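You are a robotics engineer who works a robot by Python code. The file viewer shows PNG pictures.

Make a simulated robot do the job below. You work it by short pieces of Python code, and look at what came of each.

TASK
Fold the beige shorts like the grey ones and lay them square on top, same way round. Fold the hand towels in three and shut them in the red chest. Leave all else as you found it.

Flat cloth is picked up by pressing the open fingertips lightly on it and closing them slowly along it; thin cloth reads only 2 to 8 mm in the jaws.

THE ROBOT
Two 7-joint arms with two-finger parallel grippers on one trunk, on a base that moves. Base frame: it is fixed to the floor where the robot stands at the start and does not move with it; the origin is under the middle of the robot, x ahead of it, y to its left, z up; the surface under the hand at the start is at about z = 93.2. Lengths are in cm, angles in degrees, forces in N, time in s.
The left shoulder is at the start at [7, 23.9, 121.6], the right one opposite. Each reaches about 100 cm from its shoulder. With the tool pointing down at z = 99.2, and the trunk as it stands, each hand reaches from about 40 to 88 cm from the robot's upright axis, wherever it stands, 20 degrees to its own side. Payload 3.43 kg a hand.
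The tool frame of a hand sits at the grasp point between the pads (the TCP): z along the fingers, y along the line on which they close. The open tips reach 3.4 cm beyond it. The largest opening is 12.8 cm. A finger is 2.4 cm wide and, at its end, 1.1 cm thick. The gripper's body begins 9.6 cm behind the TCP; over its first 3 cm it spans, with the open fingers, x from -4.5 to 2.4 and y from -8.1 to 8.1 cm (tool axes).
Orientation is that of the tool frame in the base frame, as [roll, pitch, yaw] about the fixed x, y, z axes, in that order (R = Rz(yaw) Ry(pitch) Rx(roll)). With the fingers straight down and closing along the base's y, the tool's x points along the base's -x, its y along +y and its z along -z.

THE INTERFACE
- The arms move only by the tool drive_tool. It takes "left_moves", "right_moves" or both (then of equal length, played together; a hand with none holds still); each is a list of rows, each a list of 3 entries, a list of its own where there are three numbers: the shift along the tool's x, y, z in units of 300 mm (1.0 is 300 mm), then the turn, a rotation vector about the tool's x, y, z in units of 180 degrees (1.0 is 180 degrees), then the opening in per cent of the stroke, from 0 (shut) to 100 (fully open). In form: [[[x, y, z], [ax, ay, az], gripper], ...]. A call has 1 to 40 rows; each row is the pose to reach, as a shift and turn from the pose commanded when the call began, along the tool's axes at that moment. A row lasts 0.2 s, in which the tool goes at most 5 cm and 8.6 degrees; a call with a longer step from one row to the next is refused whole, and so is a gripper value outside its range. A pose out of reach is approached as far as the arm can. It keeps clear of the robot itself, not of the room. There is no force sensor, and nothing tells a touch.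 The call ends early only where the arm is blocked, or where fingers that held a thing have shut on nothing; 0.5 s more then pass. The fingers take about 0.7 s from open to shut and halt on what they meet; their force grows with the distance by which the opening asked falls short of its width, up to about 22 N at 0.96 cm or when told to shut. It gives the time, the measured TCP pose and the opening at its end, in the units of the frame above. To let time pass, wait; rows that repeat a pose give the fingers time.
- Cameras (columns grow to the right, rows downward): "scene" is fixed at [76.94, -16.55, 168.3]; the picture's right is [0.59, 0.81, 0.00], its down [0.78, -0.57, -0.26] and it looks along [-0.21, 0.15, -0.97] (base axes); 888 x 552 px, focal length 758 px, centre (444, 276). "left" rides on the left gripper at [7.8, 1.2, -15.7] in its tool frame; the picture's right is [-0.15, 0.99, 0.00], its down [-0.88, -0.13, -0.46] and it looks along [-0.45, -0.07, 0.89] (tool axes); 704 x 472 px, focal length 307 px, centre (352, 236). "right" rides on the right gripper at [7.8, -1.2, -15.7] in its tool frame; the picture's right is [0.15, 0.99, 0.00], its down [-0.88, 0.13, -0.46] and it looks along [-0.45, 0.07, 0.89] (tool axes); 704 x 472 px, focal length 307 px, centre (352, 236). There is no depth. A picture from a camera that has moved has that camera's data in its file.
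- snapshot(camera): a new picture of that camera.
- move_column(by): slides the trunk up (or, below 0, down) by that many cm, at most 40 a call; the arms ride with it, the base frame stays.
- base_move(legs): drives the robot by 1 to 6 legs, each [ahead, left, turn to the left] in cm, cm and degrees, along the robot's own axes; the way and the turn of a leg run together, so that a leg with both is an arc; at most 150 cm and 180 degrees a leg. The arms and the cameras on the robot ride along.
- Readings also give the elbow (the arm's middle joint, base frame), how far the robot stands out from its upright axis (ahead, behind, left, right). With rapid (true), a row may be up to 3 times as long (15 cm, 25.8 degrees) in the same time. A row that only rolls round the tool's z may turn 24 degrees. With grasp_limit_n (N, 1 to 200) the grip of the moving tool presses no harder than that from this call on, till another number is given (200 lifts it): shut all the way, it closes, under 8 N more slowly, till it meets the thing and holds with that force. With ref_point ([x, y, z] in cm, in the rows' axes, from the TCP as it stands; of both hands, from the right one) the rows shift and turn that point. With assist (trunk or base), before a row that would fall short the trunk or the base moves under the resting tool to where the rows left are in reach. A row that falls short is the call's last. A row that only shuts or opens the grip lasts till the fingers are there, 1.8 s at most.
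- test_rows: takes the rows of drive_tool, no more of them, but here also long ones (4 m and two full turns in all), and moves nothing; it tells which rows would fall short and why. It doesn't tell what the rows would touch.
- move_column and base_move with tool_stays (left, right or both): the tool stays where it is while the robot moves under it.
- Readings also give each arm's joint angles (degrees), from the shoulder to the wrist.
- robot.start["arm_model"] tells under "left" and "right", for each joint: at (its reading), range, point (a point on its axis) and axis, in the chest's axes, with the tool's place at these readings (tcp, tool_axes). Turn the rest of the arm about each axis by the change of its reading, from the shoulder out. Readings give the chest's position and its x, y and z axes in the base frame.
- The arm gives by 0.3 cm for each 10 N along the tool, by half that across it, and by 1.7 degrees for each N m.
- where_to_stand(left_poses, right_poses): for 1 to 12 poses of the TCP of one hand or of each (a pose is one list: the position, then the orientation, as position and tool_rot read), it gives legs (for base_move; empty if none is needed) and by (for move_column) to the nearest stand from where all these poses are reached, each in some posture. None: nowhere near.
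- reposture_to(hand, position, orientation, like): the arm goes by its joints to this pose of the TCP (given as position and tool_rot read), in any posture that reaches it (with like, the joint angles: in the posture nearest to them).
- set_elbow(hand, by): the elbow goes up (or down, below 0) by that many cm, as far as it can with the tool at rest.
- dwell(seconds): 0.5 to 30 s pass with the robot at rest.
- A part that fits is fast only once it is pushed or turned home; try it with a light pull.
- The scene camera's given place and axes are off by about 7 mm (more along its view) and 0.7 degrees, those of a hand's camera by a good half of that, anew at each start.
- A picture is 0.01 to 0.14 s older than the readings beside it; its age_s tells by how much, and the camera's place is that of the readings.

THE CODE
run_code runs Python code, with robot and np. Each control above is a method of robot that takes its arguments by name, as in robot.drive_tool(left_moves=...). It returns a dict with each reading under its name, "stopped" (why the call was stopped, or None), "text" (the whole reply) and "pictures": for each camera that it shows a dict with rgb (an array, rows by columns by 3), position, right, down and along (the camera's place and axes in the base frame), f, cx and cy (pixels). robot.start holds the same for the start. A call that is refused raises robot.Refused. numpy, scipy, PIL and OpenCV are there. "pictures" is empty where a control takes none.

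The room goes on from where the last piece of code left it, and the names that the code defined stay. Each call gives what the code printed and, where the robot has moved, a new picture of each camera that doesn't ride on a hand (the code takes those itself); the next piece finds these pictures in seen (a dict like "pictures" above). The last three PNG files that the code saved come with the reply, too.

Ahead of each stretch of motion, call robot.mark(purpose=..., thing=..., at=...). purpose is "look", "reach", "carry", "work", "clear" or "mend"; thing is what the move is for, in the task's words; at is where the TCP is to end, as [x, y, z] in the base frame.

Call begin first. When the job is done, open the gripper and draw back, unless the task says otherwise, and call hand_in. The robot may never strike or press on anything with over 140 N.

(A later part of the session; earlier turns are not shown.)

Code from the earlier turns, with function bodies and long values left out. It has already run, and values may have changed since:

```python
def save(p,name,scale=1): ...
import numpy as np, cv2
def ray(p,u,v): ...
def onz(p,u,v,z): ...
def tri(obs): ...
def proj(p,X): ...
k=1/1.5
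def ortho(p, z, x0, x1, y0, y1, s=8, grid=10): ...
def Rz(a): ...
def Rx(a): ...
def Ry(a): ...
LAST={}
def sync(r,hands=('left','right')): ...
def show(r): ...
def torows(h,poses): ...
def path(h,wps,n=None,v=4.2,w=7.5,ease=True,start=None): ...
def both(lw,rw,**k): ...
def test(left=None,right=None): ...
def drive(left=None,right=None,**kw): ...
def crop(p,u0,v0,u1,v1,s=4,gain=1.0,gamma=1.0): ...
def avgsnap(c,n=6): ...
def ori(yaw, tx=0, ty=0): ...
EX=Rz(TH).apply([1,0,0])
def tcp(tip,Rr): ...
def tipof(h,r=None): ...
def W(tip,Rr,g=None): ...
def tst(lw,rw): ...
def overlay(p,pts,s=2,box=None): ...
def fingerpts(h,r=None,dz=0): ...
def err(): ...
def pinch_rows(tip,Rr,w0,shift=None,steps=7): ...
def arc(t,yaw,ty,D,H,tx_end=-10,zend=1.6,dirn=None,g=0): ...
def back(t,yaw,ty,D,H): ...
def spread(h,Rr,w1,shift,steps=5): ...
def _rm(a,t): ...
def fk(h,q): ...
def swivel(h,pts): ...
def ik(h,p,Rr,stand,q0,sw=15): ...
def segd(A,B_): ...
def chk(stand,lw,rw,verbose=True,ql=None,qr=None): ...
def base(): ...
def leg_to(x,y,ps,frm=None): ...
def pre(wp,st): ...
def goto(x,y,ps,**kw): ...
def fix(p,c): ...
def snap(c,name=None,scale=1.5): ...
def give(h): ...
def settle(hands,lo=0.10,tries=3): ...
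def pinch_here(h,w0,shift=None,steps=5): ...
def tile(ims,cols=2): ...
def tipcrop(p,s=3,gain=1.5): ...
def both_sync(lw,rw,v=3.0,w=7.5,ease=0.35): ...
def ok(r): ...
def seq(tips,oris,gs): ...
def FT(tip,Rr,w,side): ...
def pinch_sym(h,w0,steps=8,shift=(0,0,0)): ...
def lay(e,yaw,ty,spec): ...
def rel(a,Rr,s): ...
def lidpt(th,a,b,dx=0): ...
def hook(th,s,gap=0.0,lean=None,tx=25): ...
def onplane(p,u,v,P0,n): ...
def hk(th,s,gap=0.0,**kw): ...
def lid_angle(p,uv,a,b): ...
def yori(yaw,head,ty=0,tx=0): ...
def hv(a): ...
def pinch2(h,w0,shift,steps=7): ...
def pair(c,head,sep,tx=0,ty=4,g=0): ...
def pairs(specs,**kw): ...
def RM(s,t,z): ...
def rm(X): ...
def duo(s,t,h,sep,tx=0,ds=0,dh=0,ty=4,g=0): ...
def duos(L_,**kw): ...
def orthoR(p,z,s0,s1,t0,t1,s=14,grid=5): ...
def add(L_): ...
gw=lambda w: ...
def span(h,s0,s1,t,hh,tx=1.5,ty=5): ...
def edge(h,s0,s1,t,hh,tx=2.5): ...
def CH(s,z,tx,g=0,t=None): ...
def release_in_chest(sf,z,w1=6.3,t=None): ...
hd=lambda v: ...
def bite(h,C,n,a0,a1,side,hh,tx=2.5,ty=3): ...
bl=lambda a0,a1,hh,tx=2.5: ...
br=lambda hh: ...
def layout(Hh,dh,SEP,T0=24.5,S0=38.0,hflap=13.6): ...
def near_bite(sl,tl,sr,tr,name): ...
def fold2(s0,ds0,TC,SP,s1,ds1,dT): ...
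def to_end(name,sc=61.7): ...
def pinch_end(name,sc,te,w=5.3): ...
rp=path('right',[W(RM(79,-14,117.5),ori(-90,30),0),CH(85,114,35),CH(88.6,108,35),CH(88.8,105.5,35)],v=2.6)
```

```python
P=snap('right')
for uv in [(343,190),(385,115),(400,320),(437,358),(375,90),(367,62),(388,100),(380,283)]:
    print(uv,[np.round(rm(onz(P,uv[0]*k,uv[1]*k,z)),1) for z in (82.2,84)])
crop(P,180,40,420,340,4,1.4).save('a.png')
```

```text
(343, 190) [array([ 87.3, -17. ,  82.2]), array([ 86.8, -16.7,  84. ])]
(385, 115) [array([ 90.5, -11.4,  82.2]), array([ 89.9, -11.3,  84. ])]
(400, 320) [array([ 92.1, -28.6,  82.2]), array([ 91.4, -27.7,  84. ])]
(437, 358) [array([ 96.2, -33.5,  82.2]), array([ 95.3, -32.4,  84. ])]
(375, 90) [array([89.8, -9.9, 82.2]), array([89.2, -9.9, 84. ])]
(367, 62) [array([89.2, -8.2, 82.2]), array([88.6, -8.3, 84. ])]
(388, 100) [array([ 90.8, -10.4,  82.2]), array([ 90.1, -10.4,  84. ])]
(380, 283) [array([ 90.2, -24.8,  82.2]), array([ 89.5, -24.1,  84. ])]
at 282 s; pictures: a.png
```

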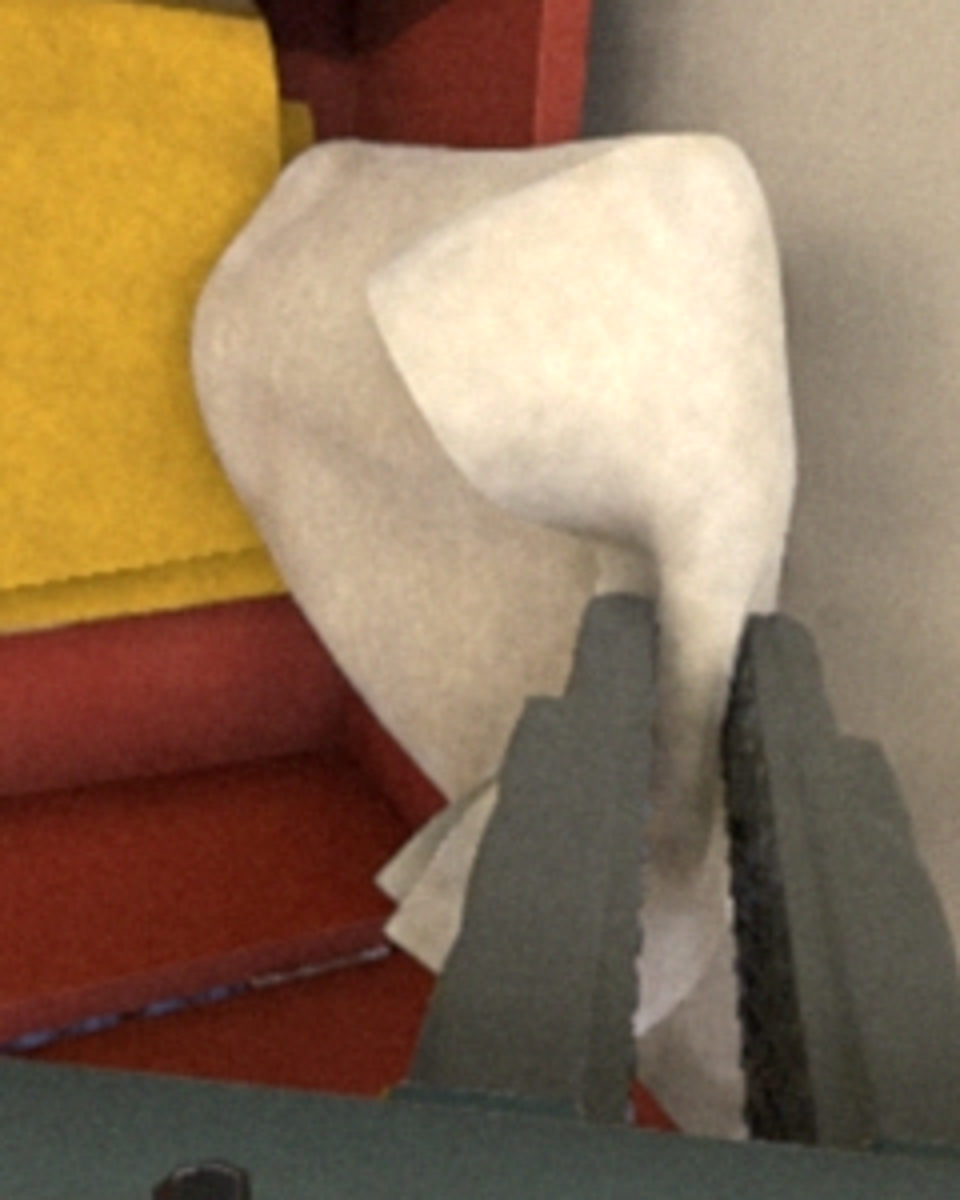

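```python
rp=path('right',[CH(89,104.2,35),CH(86.5,101.9,32),CH(78,93.8,18),CH(70.5,86.5,3),CH(68.2,84.3,-2)],v=2.2)
if ok(test(right=rp)):
    drive(right=rp)
    snap('scene','scene.png'); snap('right','right.png')
```

```text
every row is in reach
t 285.4 stopped None base [-1.61, 25.39, -7.7] chest [-0.79, 25.07, 121.88] out [82.0, 30.0, 54.0, 51.0]
  left [60.41, 34.56, 105.59] [-179.9, -0.1, -107.6] w 6.32 elb [47.3, 66.0, 127.4] q [98.7, 36.8, -90.6, 102.8, -82.4, 92.7, -33.8]
  right [69.03, -14.7, 88.05] [-178.3, -0.1, 92.2] w 1.21 elb [37.4, -24.2, 118.2] q [85.0, 31.9, -97.2, 61.7, -88.5, 80.7, -69.9]
at 286 s; pictures: scene, scene.png, right.png
```

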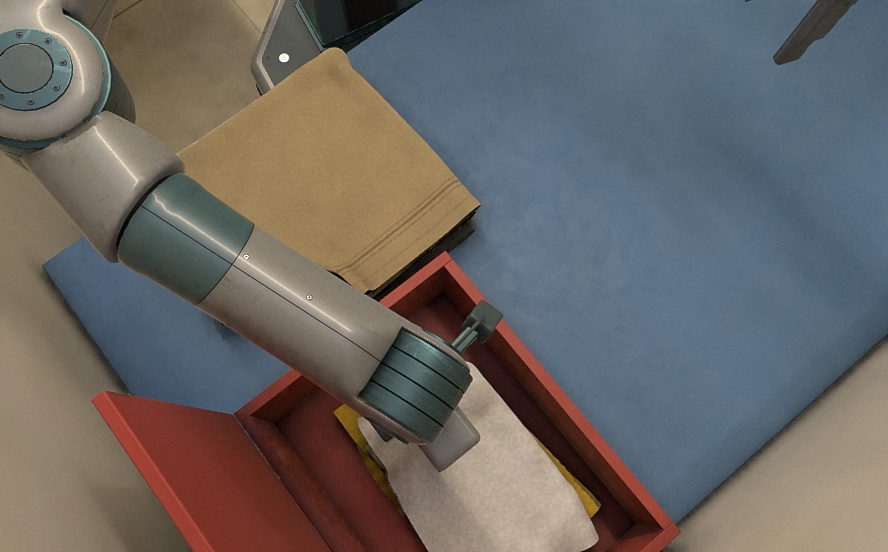

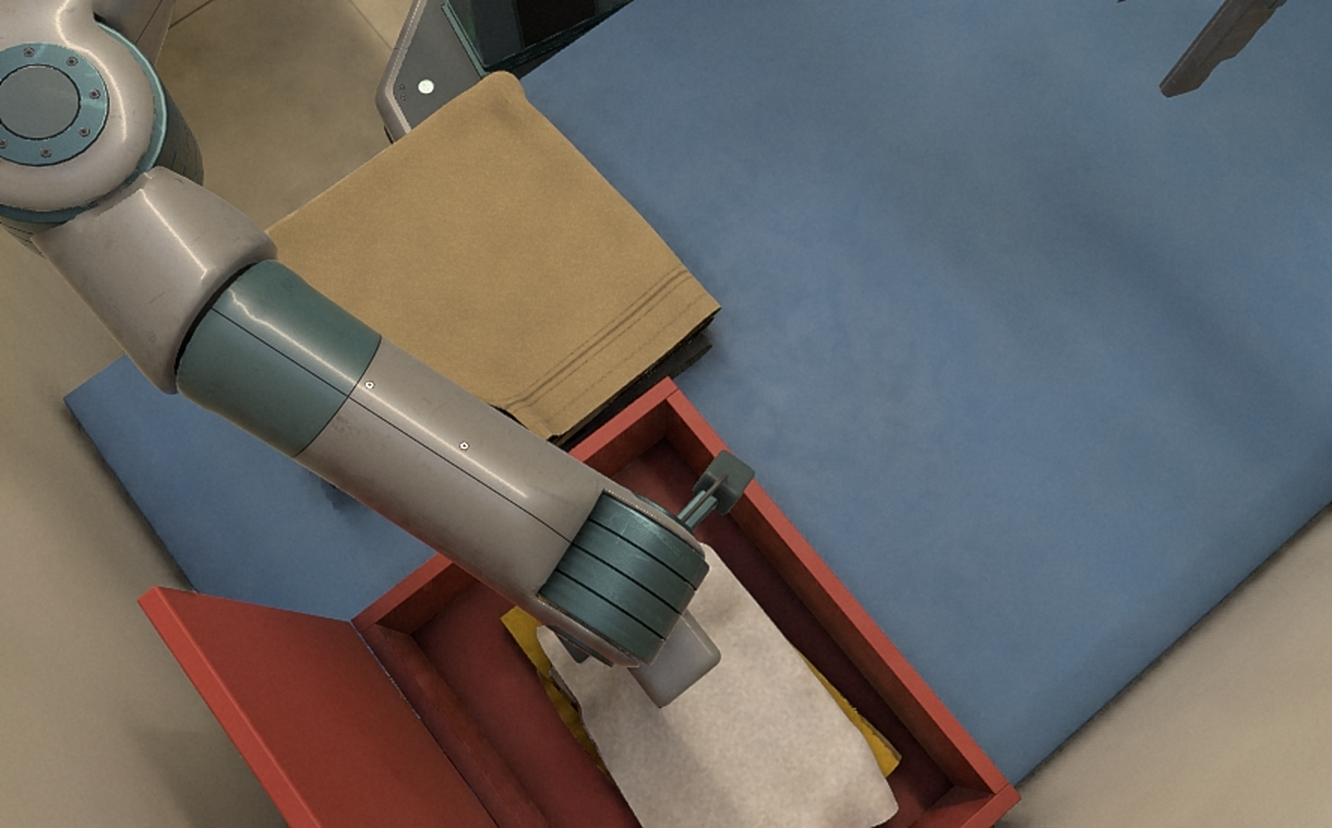

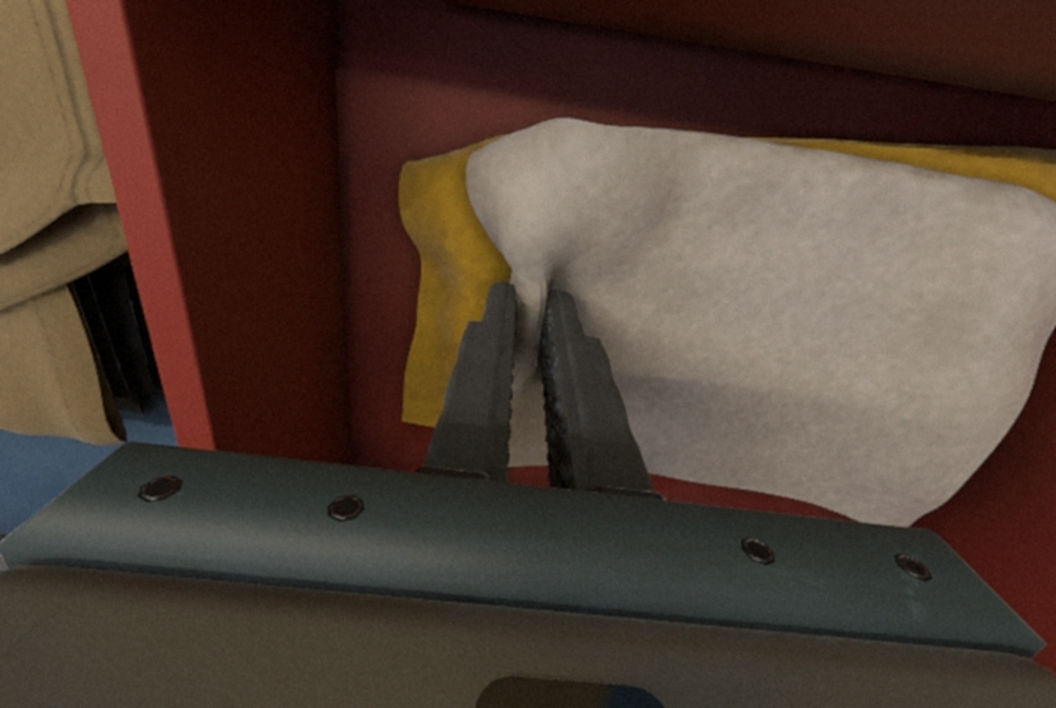

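```python
P=snap('right'); S=snap('scene')
tile([orthoR(p,83,55,97,-35,0,s=18) for p in (S,P)]).save('a.png'); print(give('right'),tipof('right'),rm(tipof('right')))
```

```text
0.35207118813507066 [ 68.93 -14.7   84.65] [ 68.25 -17.57  84.65]
at 286 s; pictures: a.png
```

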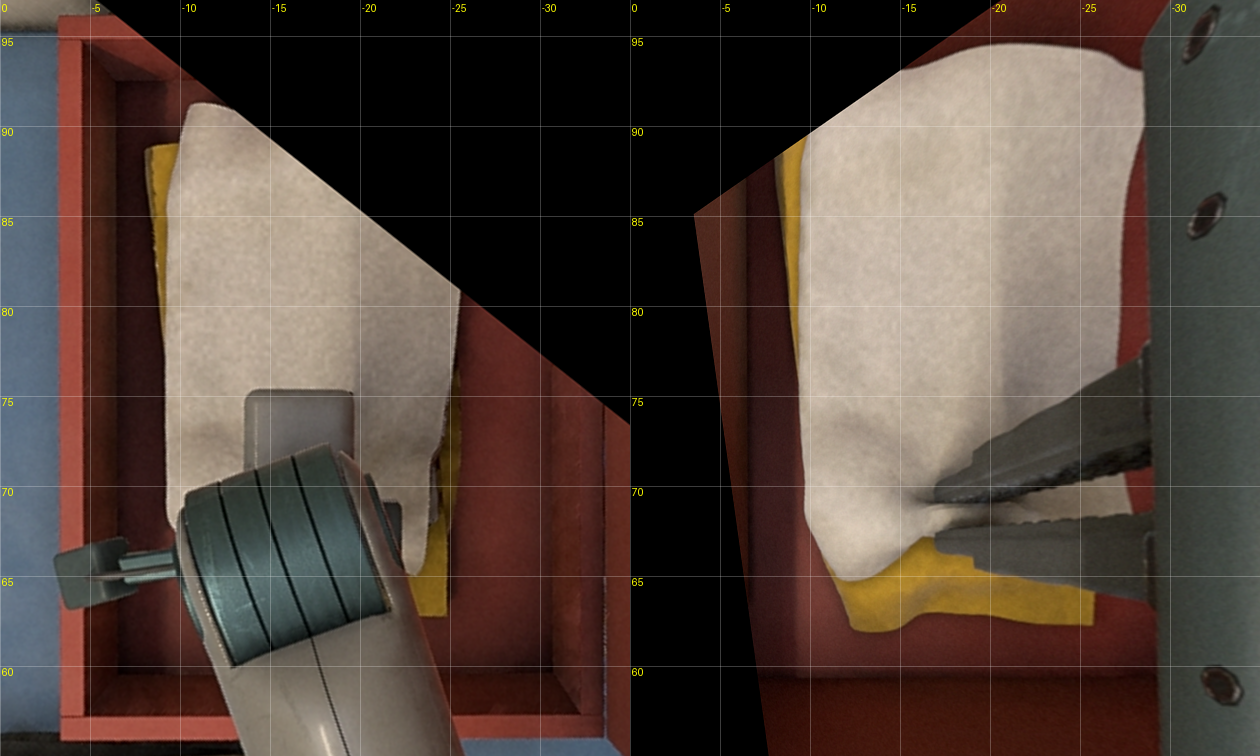

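```python
robot.mark(purpose='clear',thing='folded white hand towel, in the red chest',at=CH(67,97,4)[0].tolist())
rp=[CH(67.2,84.0,-2)]+release_in_chest(67.3,82.65,w1=5.0)
if ok(test(right=rp)):
    drive(right=rp)
    P=snap('right','right.png'); S=snap('scene')
    tile([orthoR(p,83,55,97,-35,0,s=18) for p in (S,P)]).save('a.png')
```

```text
every row is in reach
t 289.4 stopped None base [-1.62, 25.39, -7.7] chest [-0.79, 25.02, 121.9] out [79.0, 30.0, 54.0, 56.0]
  left [60.42, 34.51, 105.61] [-180.0, -0.1, -107.6] w 6.32 elb [47.3, 66.0, 127.5] q [98.9, 36.8, -90.9, 102.8, -82.3, 92.5, -33.9]
  right [67.24, -14.8, 100.62] [175.7, 0.1, 92.2] w 5.03 elb [34.0, -28.5, 124.8] q [95.2, 39.2, -95.2, 76.6, -87.9, 85.0, -62.5]
at 289 s; pictures: scene, right.png, a.png
```

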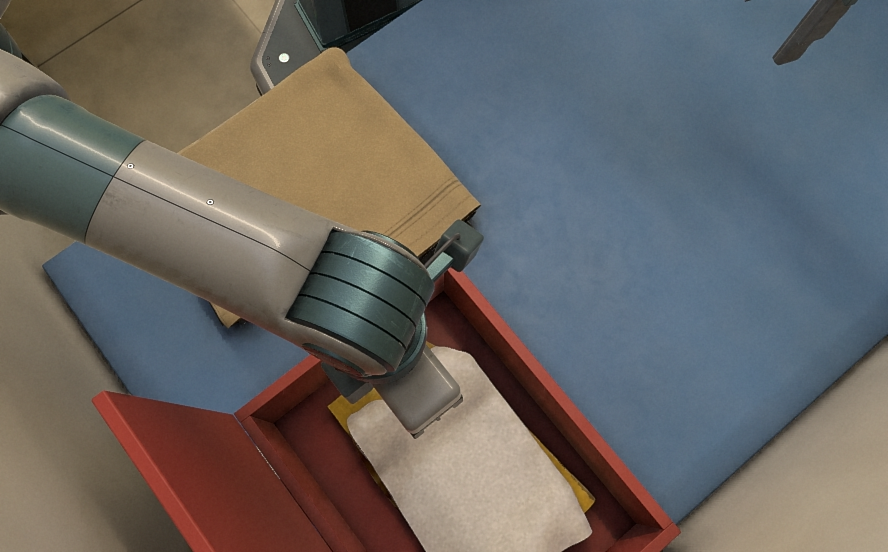

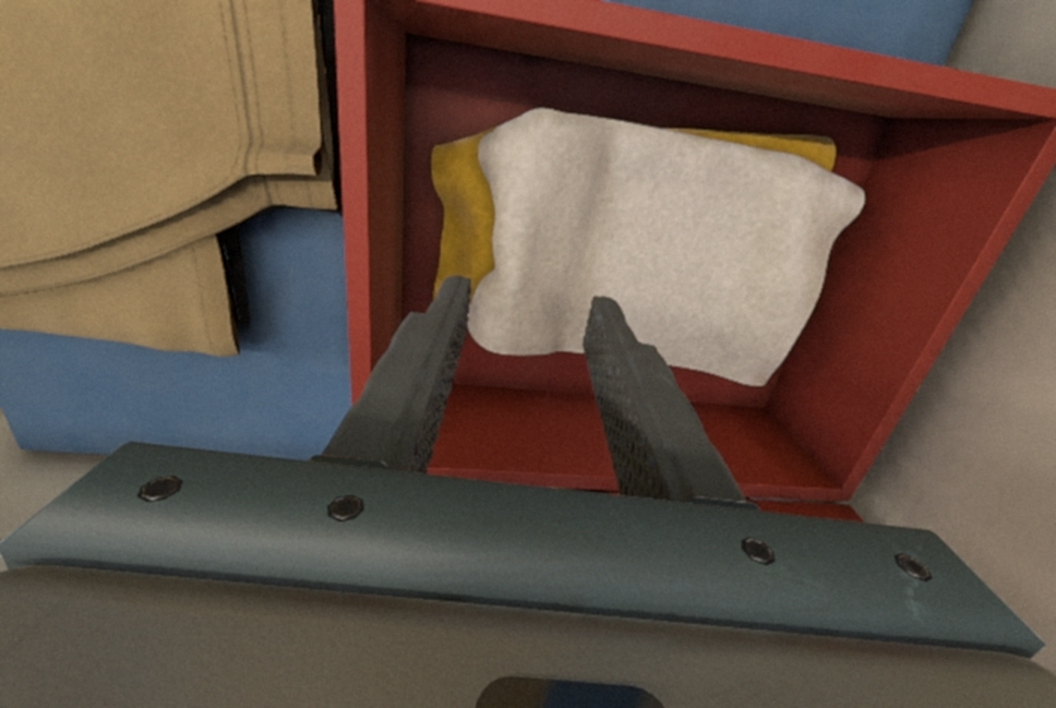

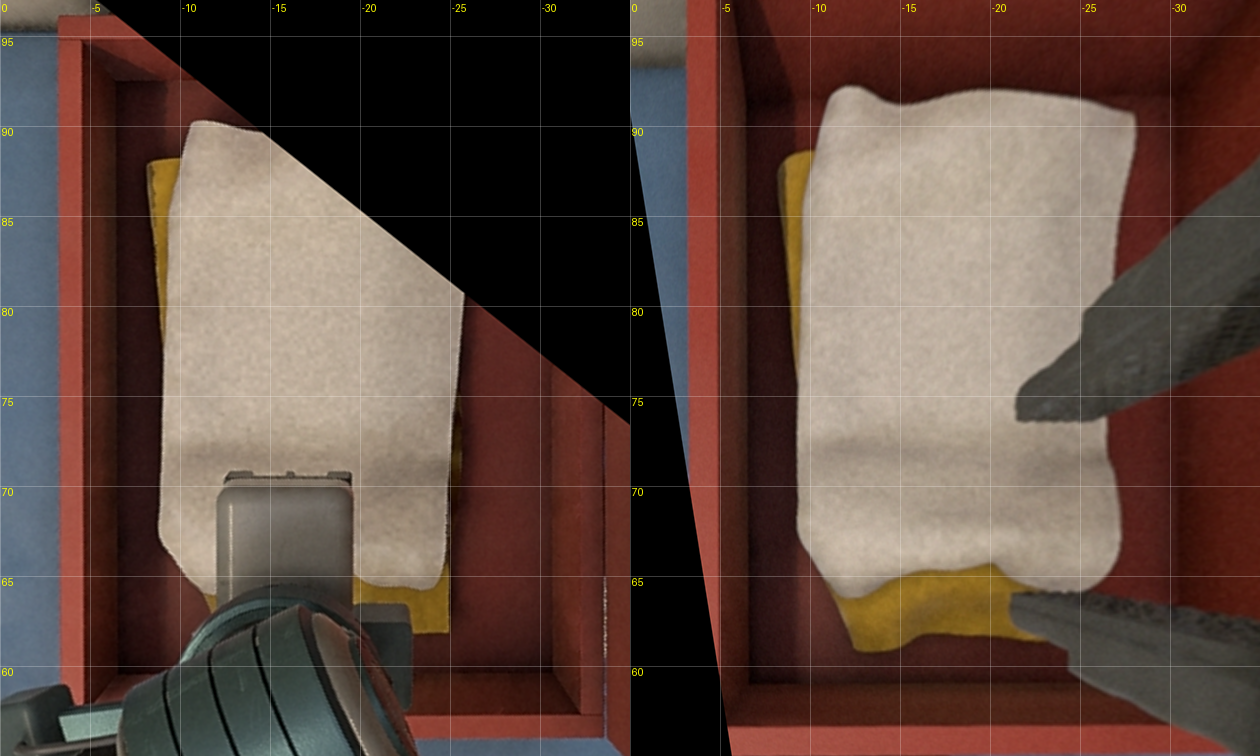

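```python
Pw=P; Sw=S
tile([crop(P,270,50,450,260,5,1.3),crop(S,310,320,500,520,5,1.3)]).save('a.png')
tile([orthoR(p,z,58,78,-31,-5,s=20) for z in (84.5,86.5) for p in (S,P)]).save('b.png')
```

```text
at 289 s; pictures: a.png, b.png
```

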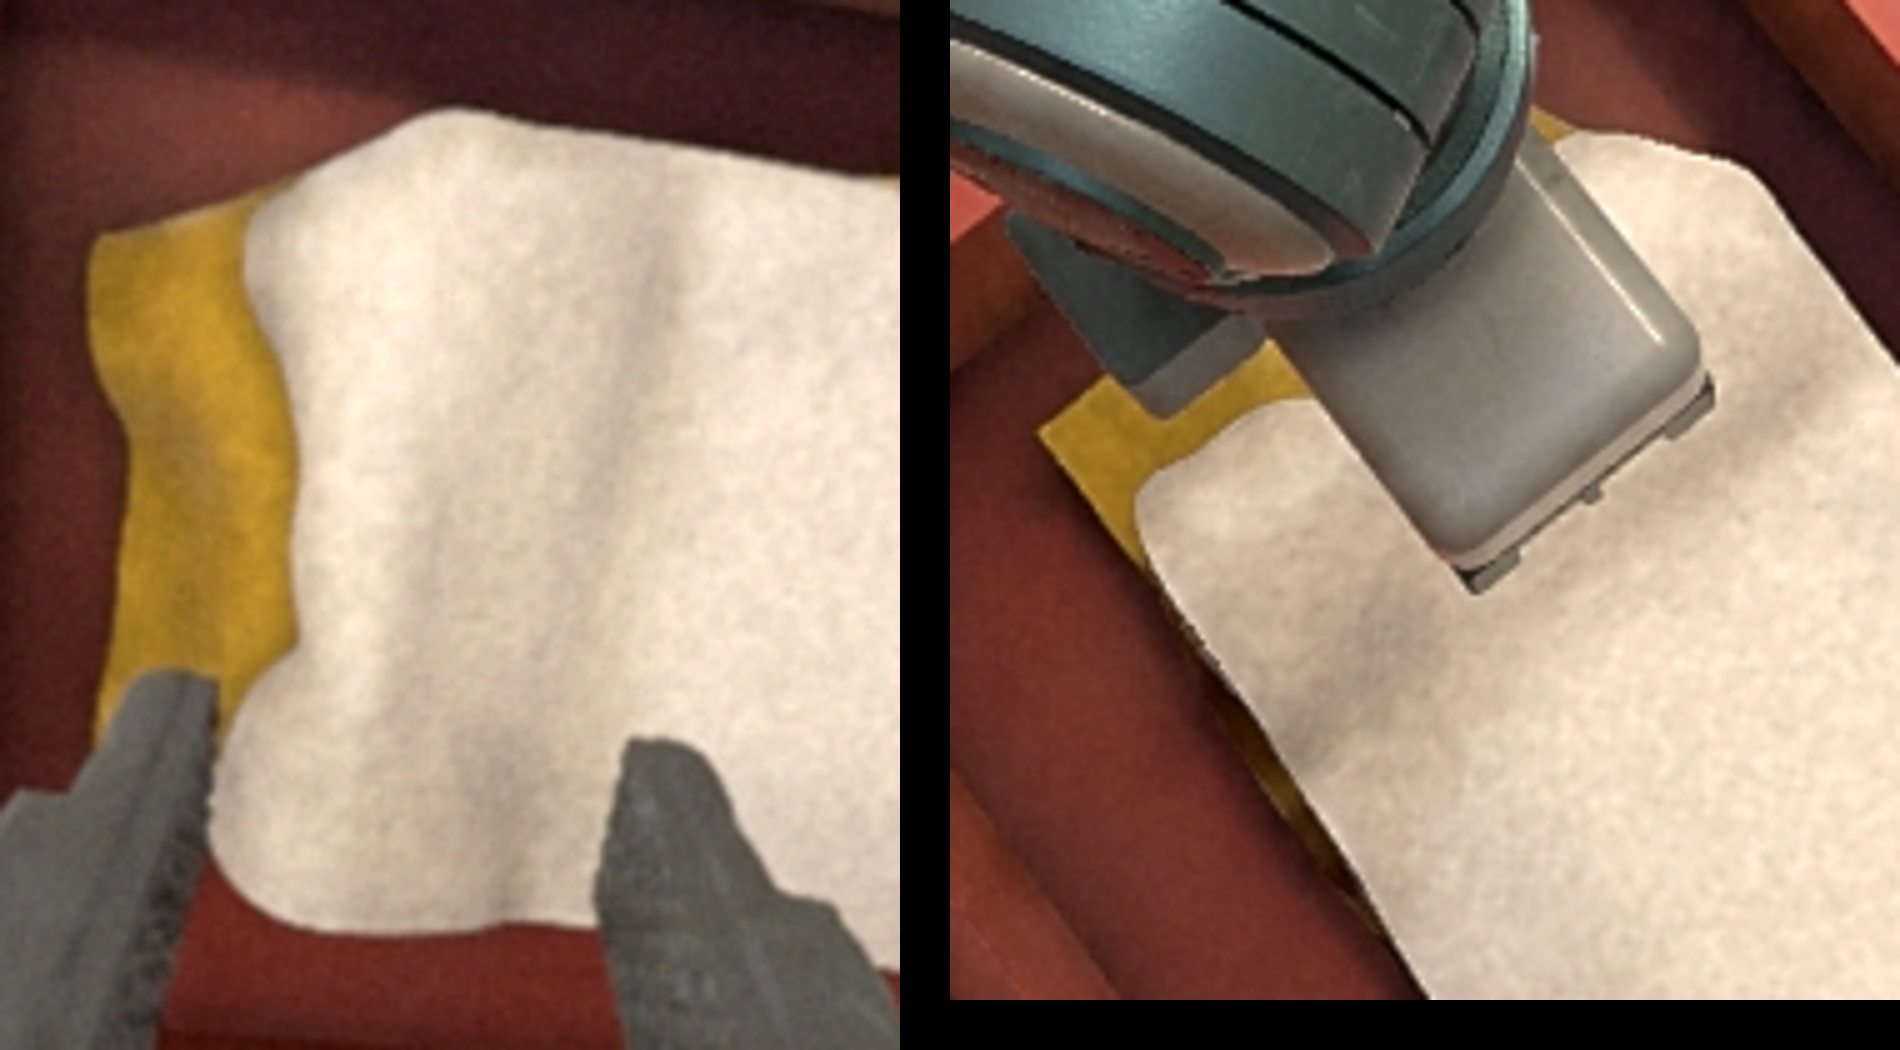

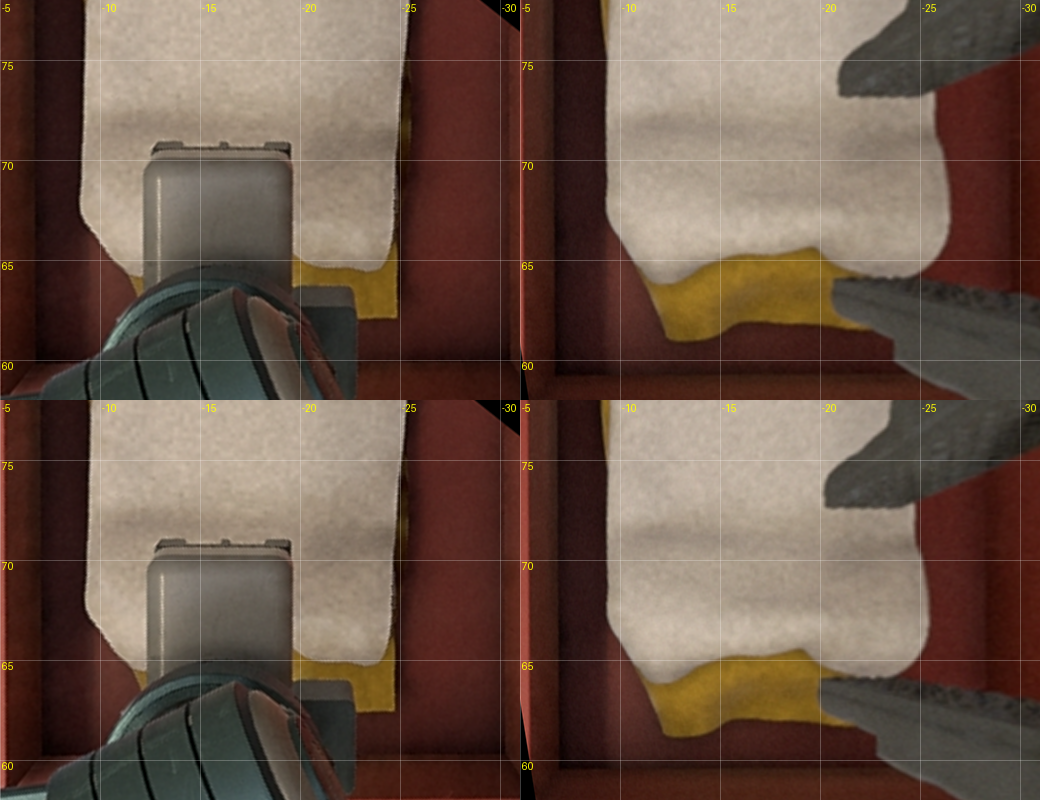

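```python
robot.mark(purpose='mend',thing='white hand towel: flatten its arched end',at=CH(69,84.6,0)[0].tolist())
rp=path('right',[CH(66.8,90,1,gw(6.4)),CH(66.8,84.6,0,gw(6.4))],v=2.8)
if ok(test(right=rp)):
    drive(right=rp); Pa=snap('right'); print(give('right'))
    drive(right=pinch2('right',6.4,EX*2.3,steps=6)); Pb=snap('right')
    tile([crop(p,200,40,520,320,3,1.3) for p in (Pa,Pb)]).save('a.png')
```

```text
every row is in reach
t 291.4 stopped None base [-1.61, 25.39, -7.7] chest [-0.78, 25.03, 121.91] out [80.0, 30.0, 54.0, 54.0]
  left [60.42, 34.52, 105.6] [-180.0, -0.1, -107.6] w 6.32 elb [47.3, 66.0, 127.5] q [98.8, 36.8, -90.9, 102.8, -82.3, 92.5, -33.9]
  right [67.38, -14.85, 88.07] [179.7, -0.1, 92.2] w 6.44 elb [35.6, -26.5, 118.3] q [85.0, 35.7, -97.0, 69.3, -90.5, 78.7, -65.9]
0.06999999999999318
t 293.5 stopped None base [-1.61, 25.39, -7.7] chest [-0.79, 25.05, 121.91] out [83.0, 30.0, 54.0, 51.0]
  left [60.42, 34.53, 105.59] [-180.0, -0.1, -107.6] w 6.32 elb [47.3, 66.0, 127.5] q [98.8, 36.8, -90.9, 102.8, -82.3, 92.5, -33.9]
  right [69.73, -14.69, 88.07] [-179.8, 0.0, 92.1] w 1.4 elb [37.4, -24.2, 118.1] q [84.7, 31.8, -96.6, 61.4, -89.5, 79.6, -69.9]
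at 293 s; pictures: scene, a.png
```

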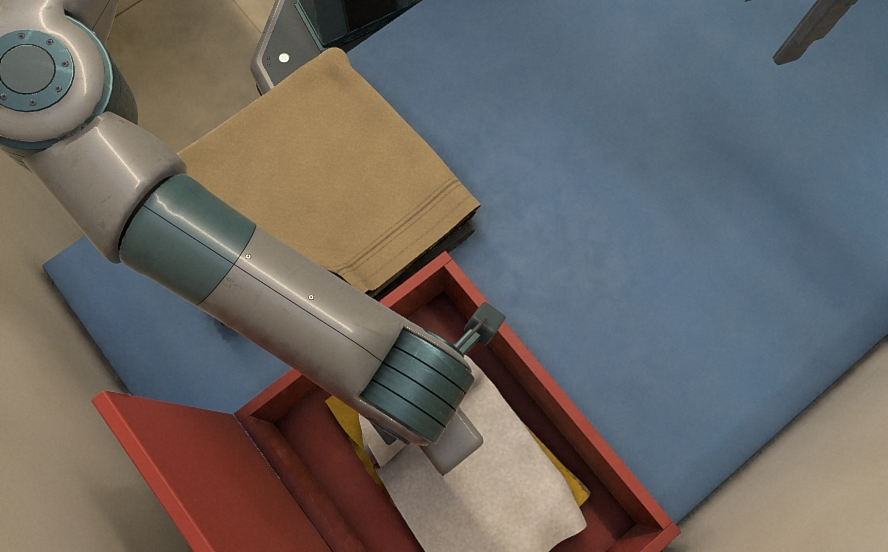

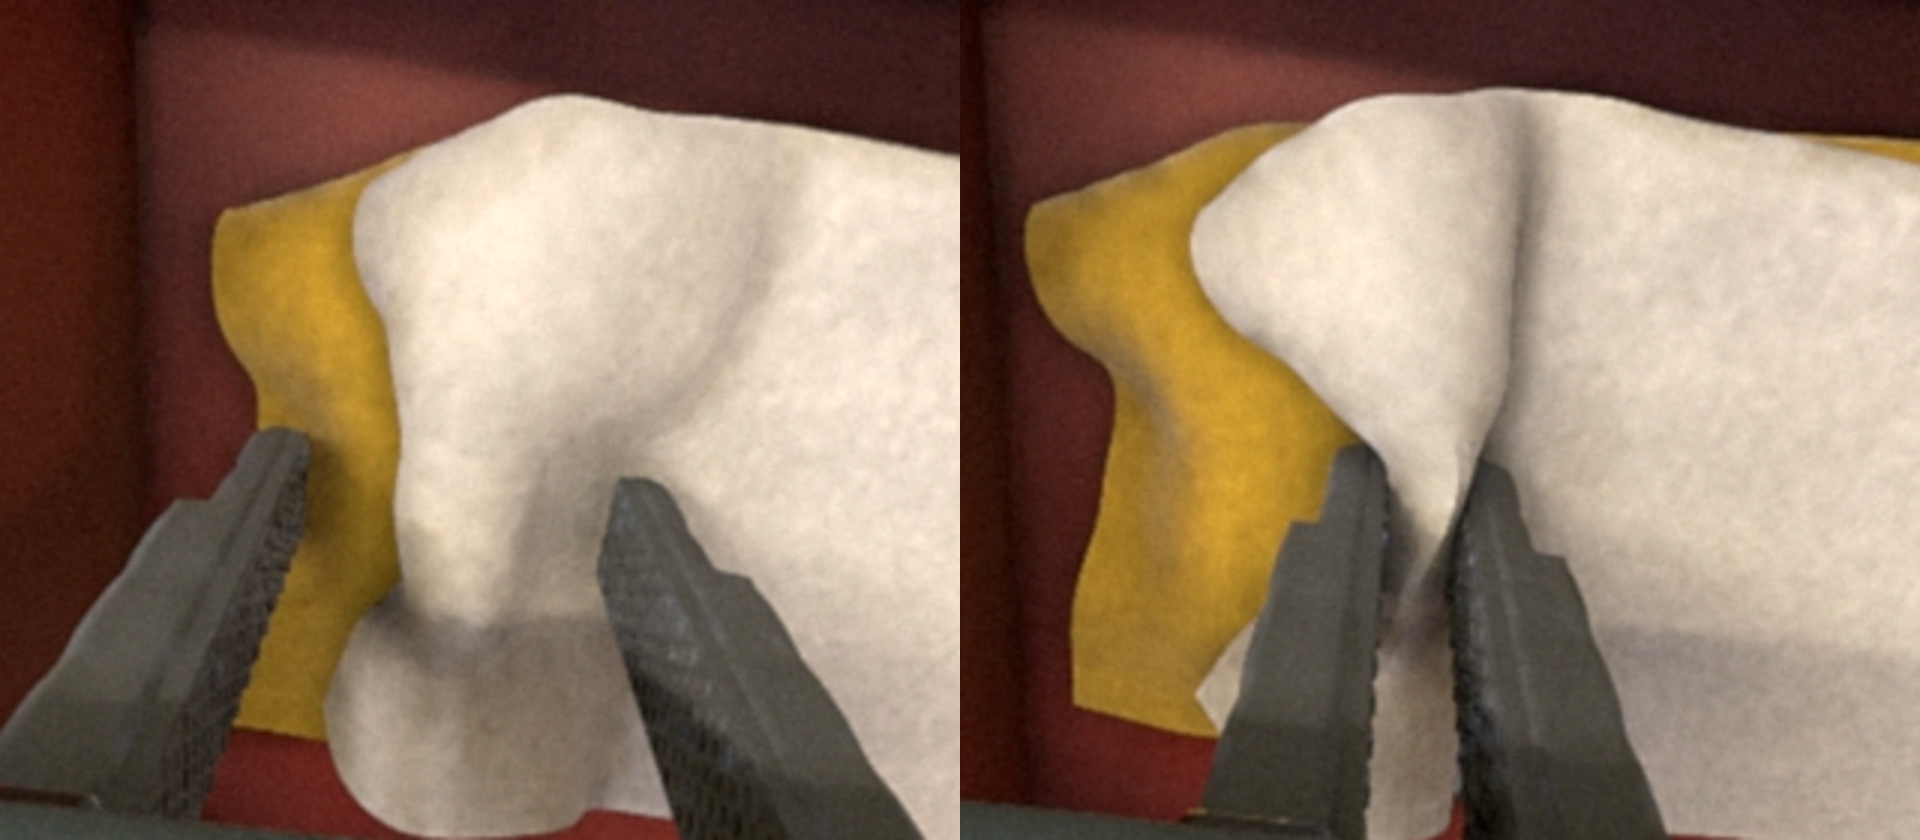

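```python
S=snap('scene'); im0=orthoR(S,84,55,97,-35,0,s=14); im1=orthoR(Pb,84,55,97,-35,0,s=14)
rp=path('right',[CH(69.9,88.8,0,0)],v=1.8)
drive(right=rp); Pc=snap('right'); S=snap('scene')
tile([im0,im1,orthoR(S,84,55,97,-35,0,s=14),orthoR(Pc,84,55,97,-35,0,s=14)],4).save('a.png')
crop(Pc,200,40,620,340,3,1.3).save('b.png')
```

```text
t 294.8 stopped None base [-1.61, 25.39, -7.7] chest [-0.75, 25.03, 121.9] out [83.0, 30.0, 54.0, 51.0]
  left [60.43, 34.51, 105.6] [-180.0, -0.1, -107.6] w 6.32 elb [47.3, 66.0, 127.5] q [98.9, 36.8, -90.9, 102.9, -82.3, 92.5, -33.8]
  right [70.54, -14.69, 92.16] [-180.0, -0.3, 92.2] w 1.4 elb [37.7, -24.0, 120.1] q [87.7, 31.4, -95.5, 60.7, -88.3, 82.9, -70.5]
at 295 s; pictures: scene, a.png, b.png
```

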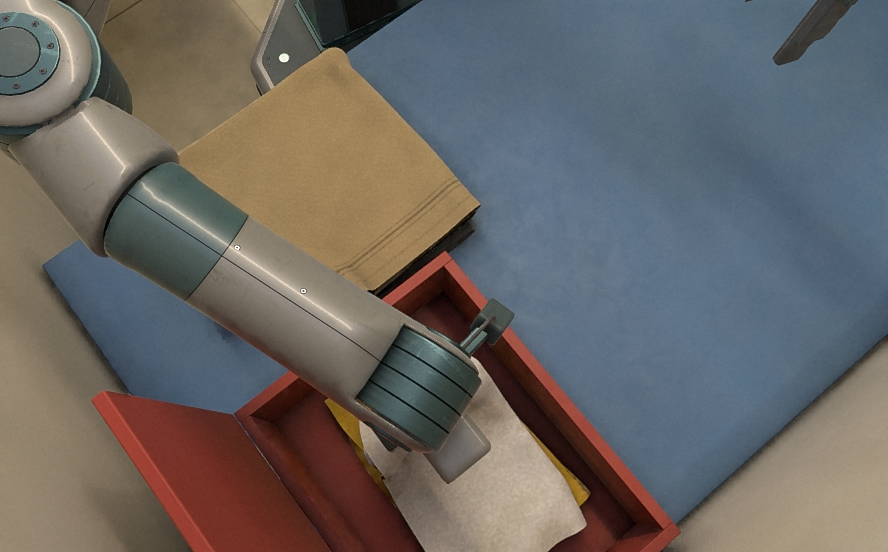

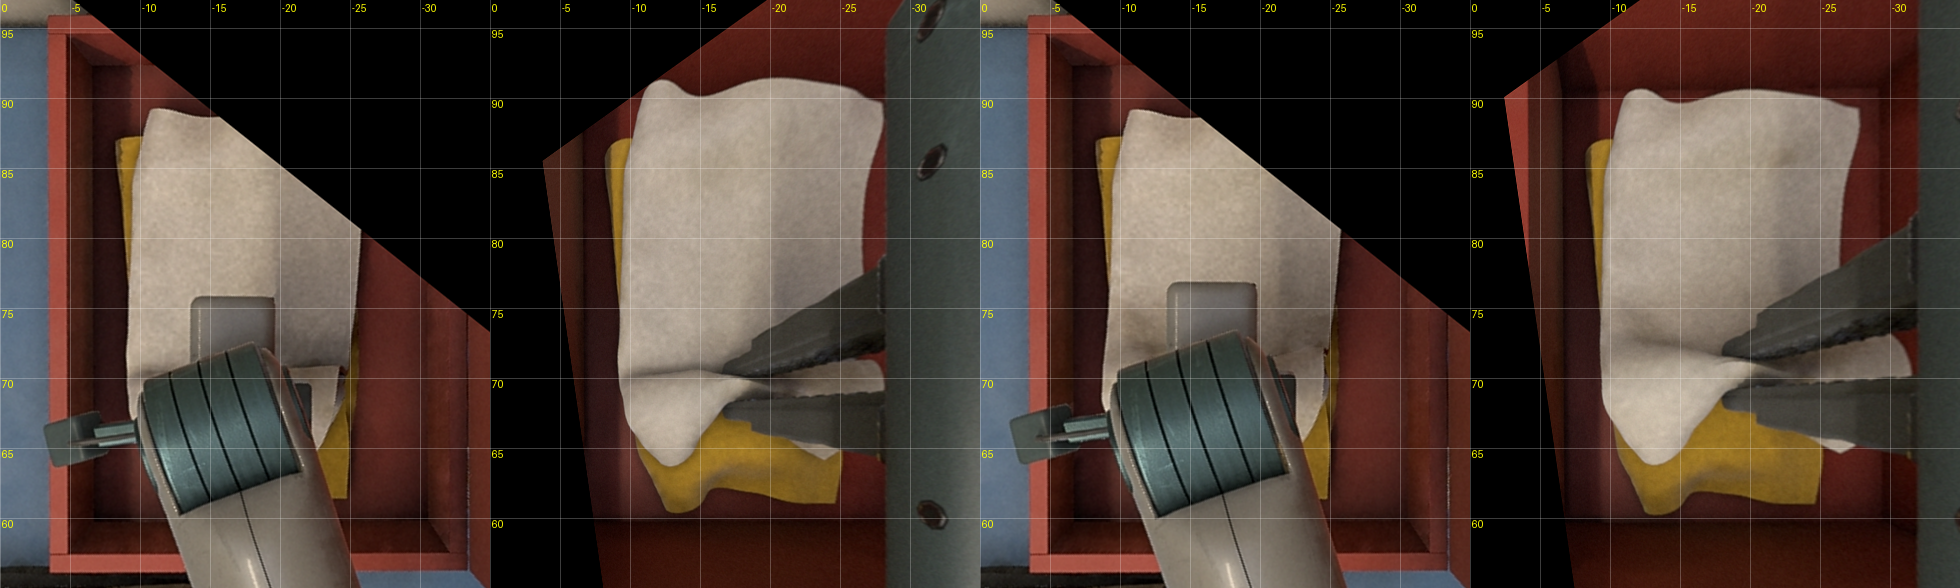

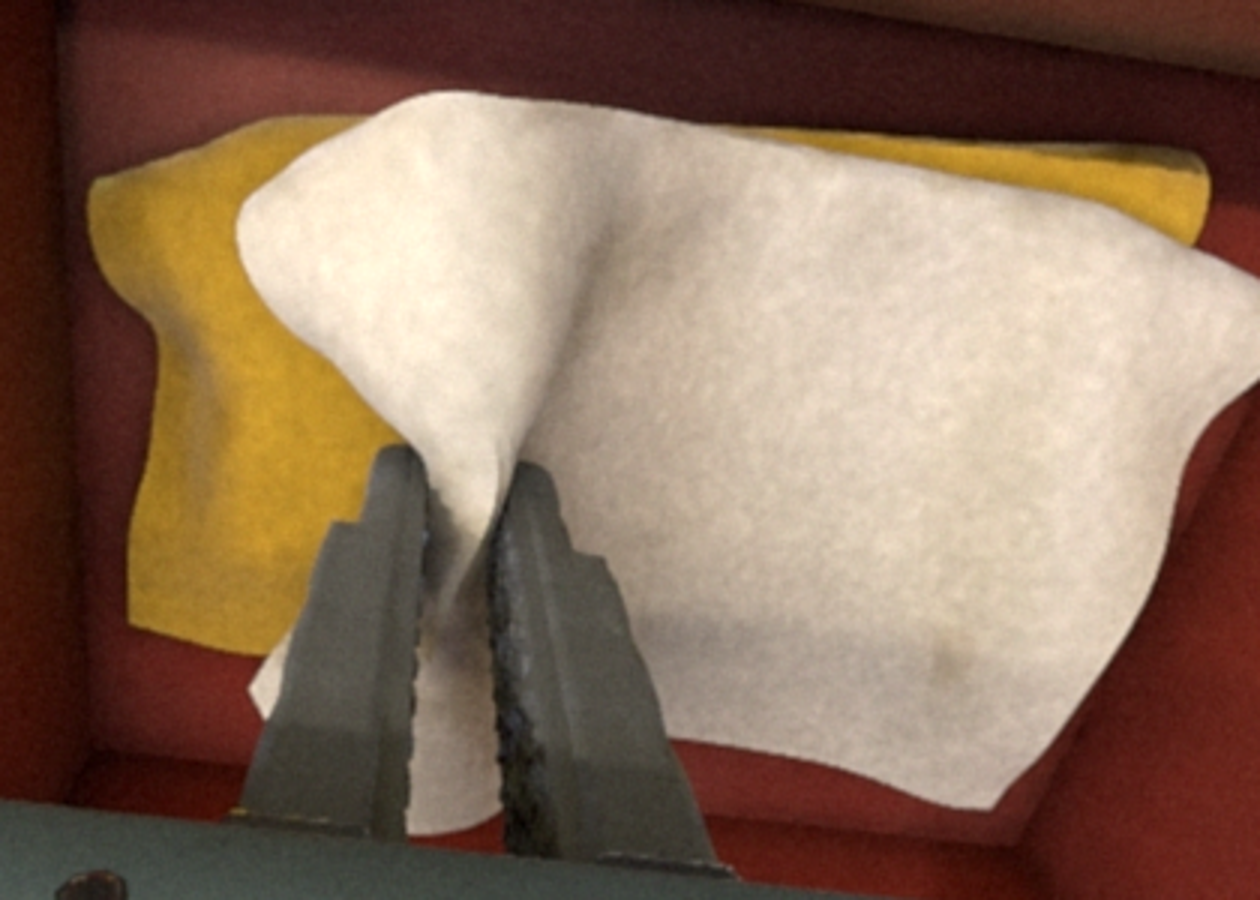

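```python
b=base()
chk((b[0],b[1],b[2],121.5),None,[CH(68.5,88.5,tx) for tx in (-5,-10,-14,-18,-22,-26,-30)])
for tx in (-12,-16,-20,-24):
    test(right=path('right',[CH(68.3,88.3,tx)],v=2))
```

```text
R e0.0 q[  90   27 -105   52  -79   84  -76] elb[ 39. -21. 121.] 
R e0.0 q[  89   22 -106   41  -77   90  -82] elb[ 41. -17. 120.] 
R e0.0 q[  88   16 -105   28  -77   95  -89] elb[ 42. -13. 119.] 
R e0.7 q[  85    8 -104   10  -79  100  -98] elb[ 44.  -8. 118.] 
R e2.1 q[  85    8 -102   10  -81  103  -98] elb[ 44.  -7. 117.] 
R e3.5 q[  83    7  -80   10 -104  107  -98] elb[ 44.  -7. 117.] 
R e4.9 q[  81    6  -56   10 -129  111  -99] elb[ 44.  -7. 117.] 
every row is in reach
every row is in reach
every row is in reach
right hand would fall short: row 4 (row 4: the arm is stretched; short by 0.2 cm and 6.0 degrees; no clear posture reaches the last pose from here; it does with the base 10.0 cm ahead and 0.0 to the left; it does with the tool turned by [1.0, -30.0, 0.0] degrees about the base axes; with assist the robot looks for a place from which the rows are in reach)
at 295 s; pictures: scene
```

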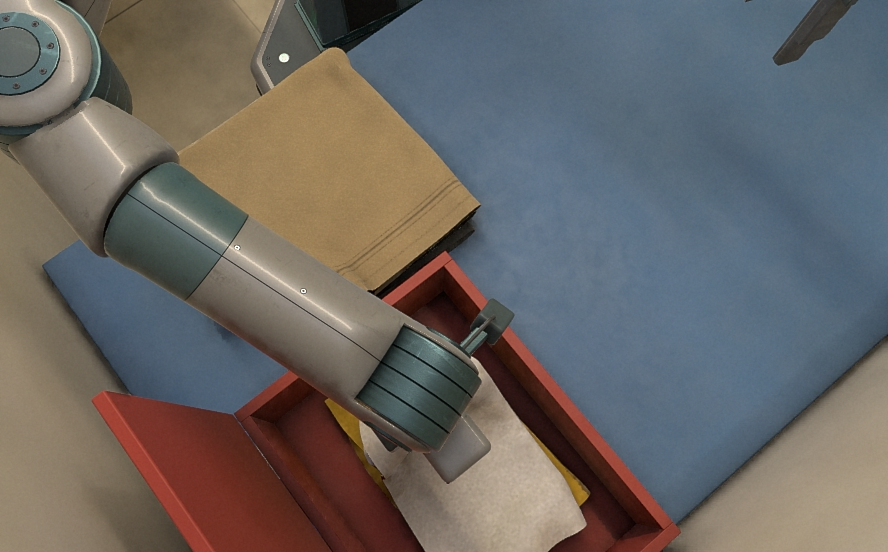

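```python
rp=path('right',[CH(68.7,88.8,-14,0)],v=2)
rp+=[CH(67.6,88.6,-14,gw(7.0)),CH(66.2,88.4,-13,gw(7.0)),CH(66.2,88.4,-13,gw(7.0))]
drive(right=rp); Pc=snap('right'); S=snap('scene')
tile([orthoR(S,84,55,97,-35,0,s=18),orthoR(Pc,84,55,97,-35,0,s=18)],2).save('a.png')
crop(Pc,200,40,620,340,3,1.3).save('b.png')
```

```text
t 296.5 stopped None base [-1.61, 25.39, -7.7] chest [-0.75, 25.04, 121.9] out [85.0, 30.0, 54.0, 48.0]
  left [60.42, 34.53, 105.58] [-180.0, -0.1, -107.6] w 6.32 elb [47.3, 66.0, 127.5] q [98.9, 36.8, -90.9, 102.9, -82.3, 92.5, -33.8]
  right [67.65, -14.86, 91.68] [-167.0, -0.1, 92.3] w 6.98 elb [39.5, -21.1, 119.5] q [87.1, 26.9, -96.6, 51.4, -83.8, 94.4, -75.7]
at 297 s; pictures: scene, a.png, b.png
```

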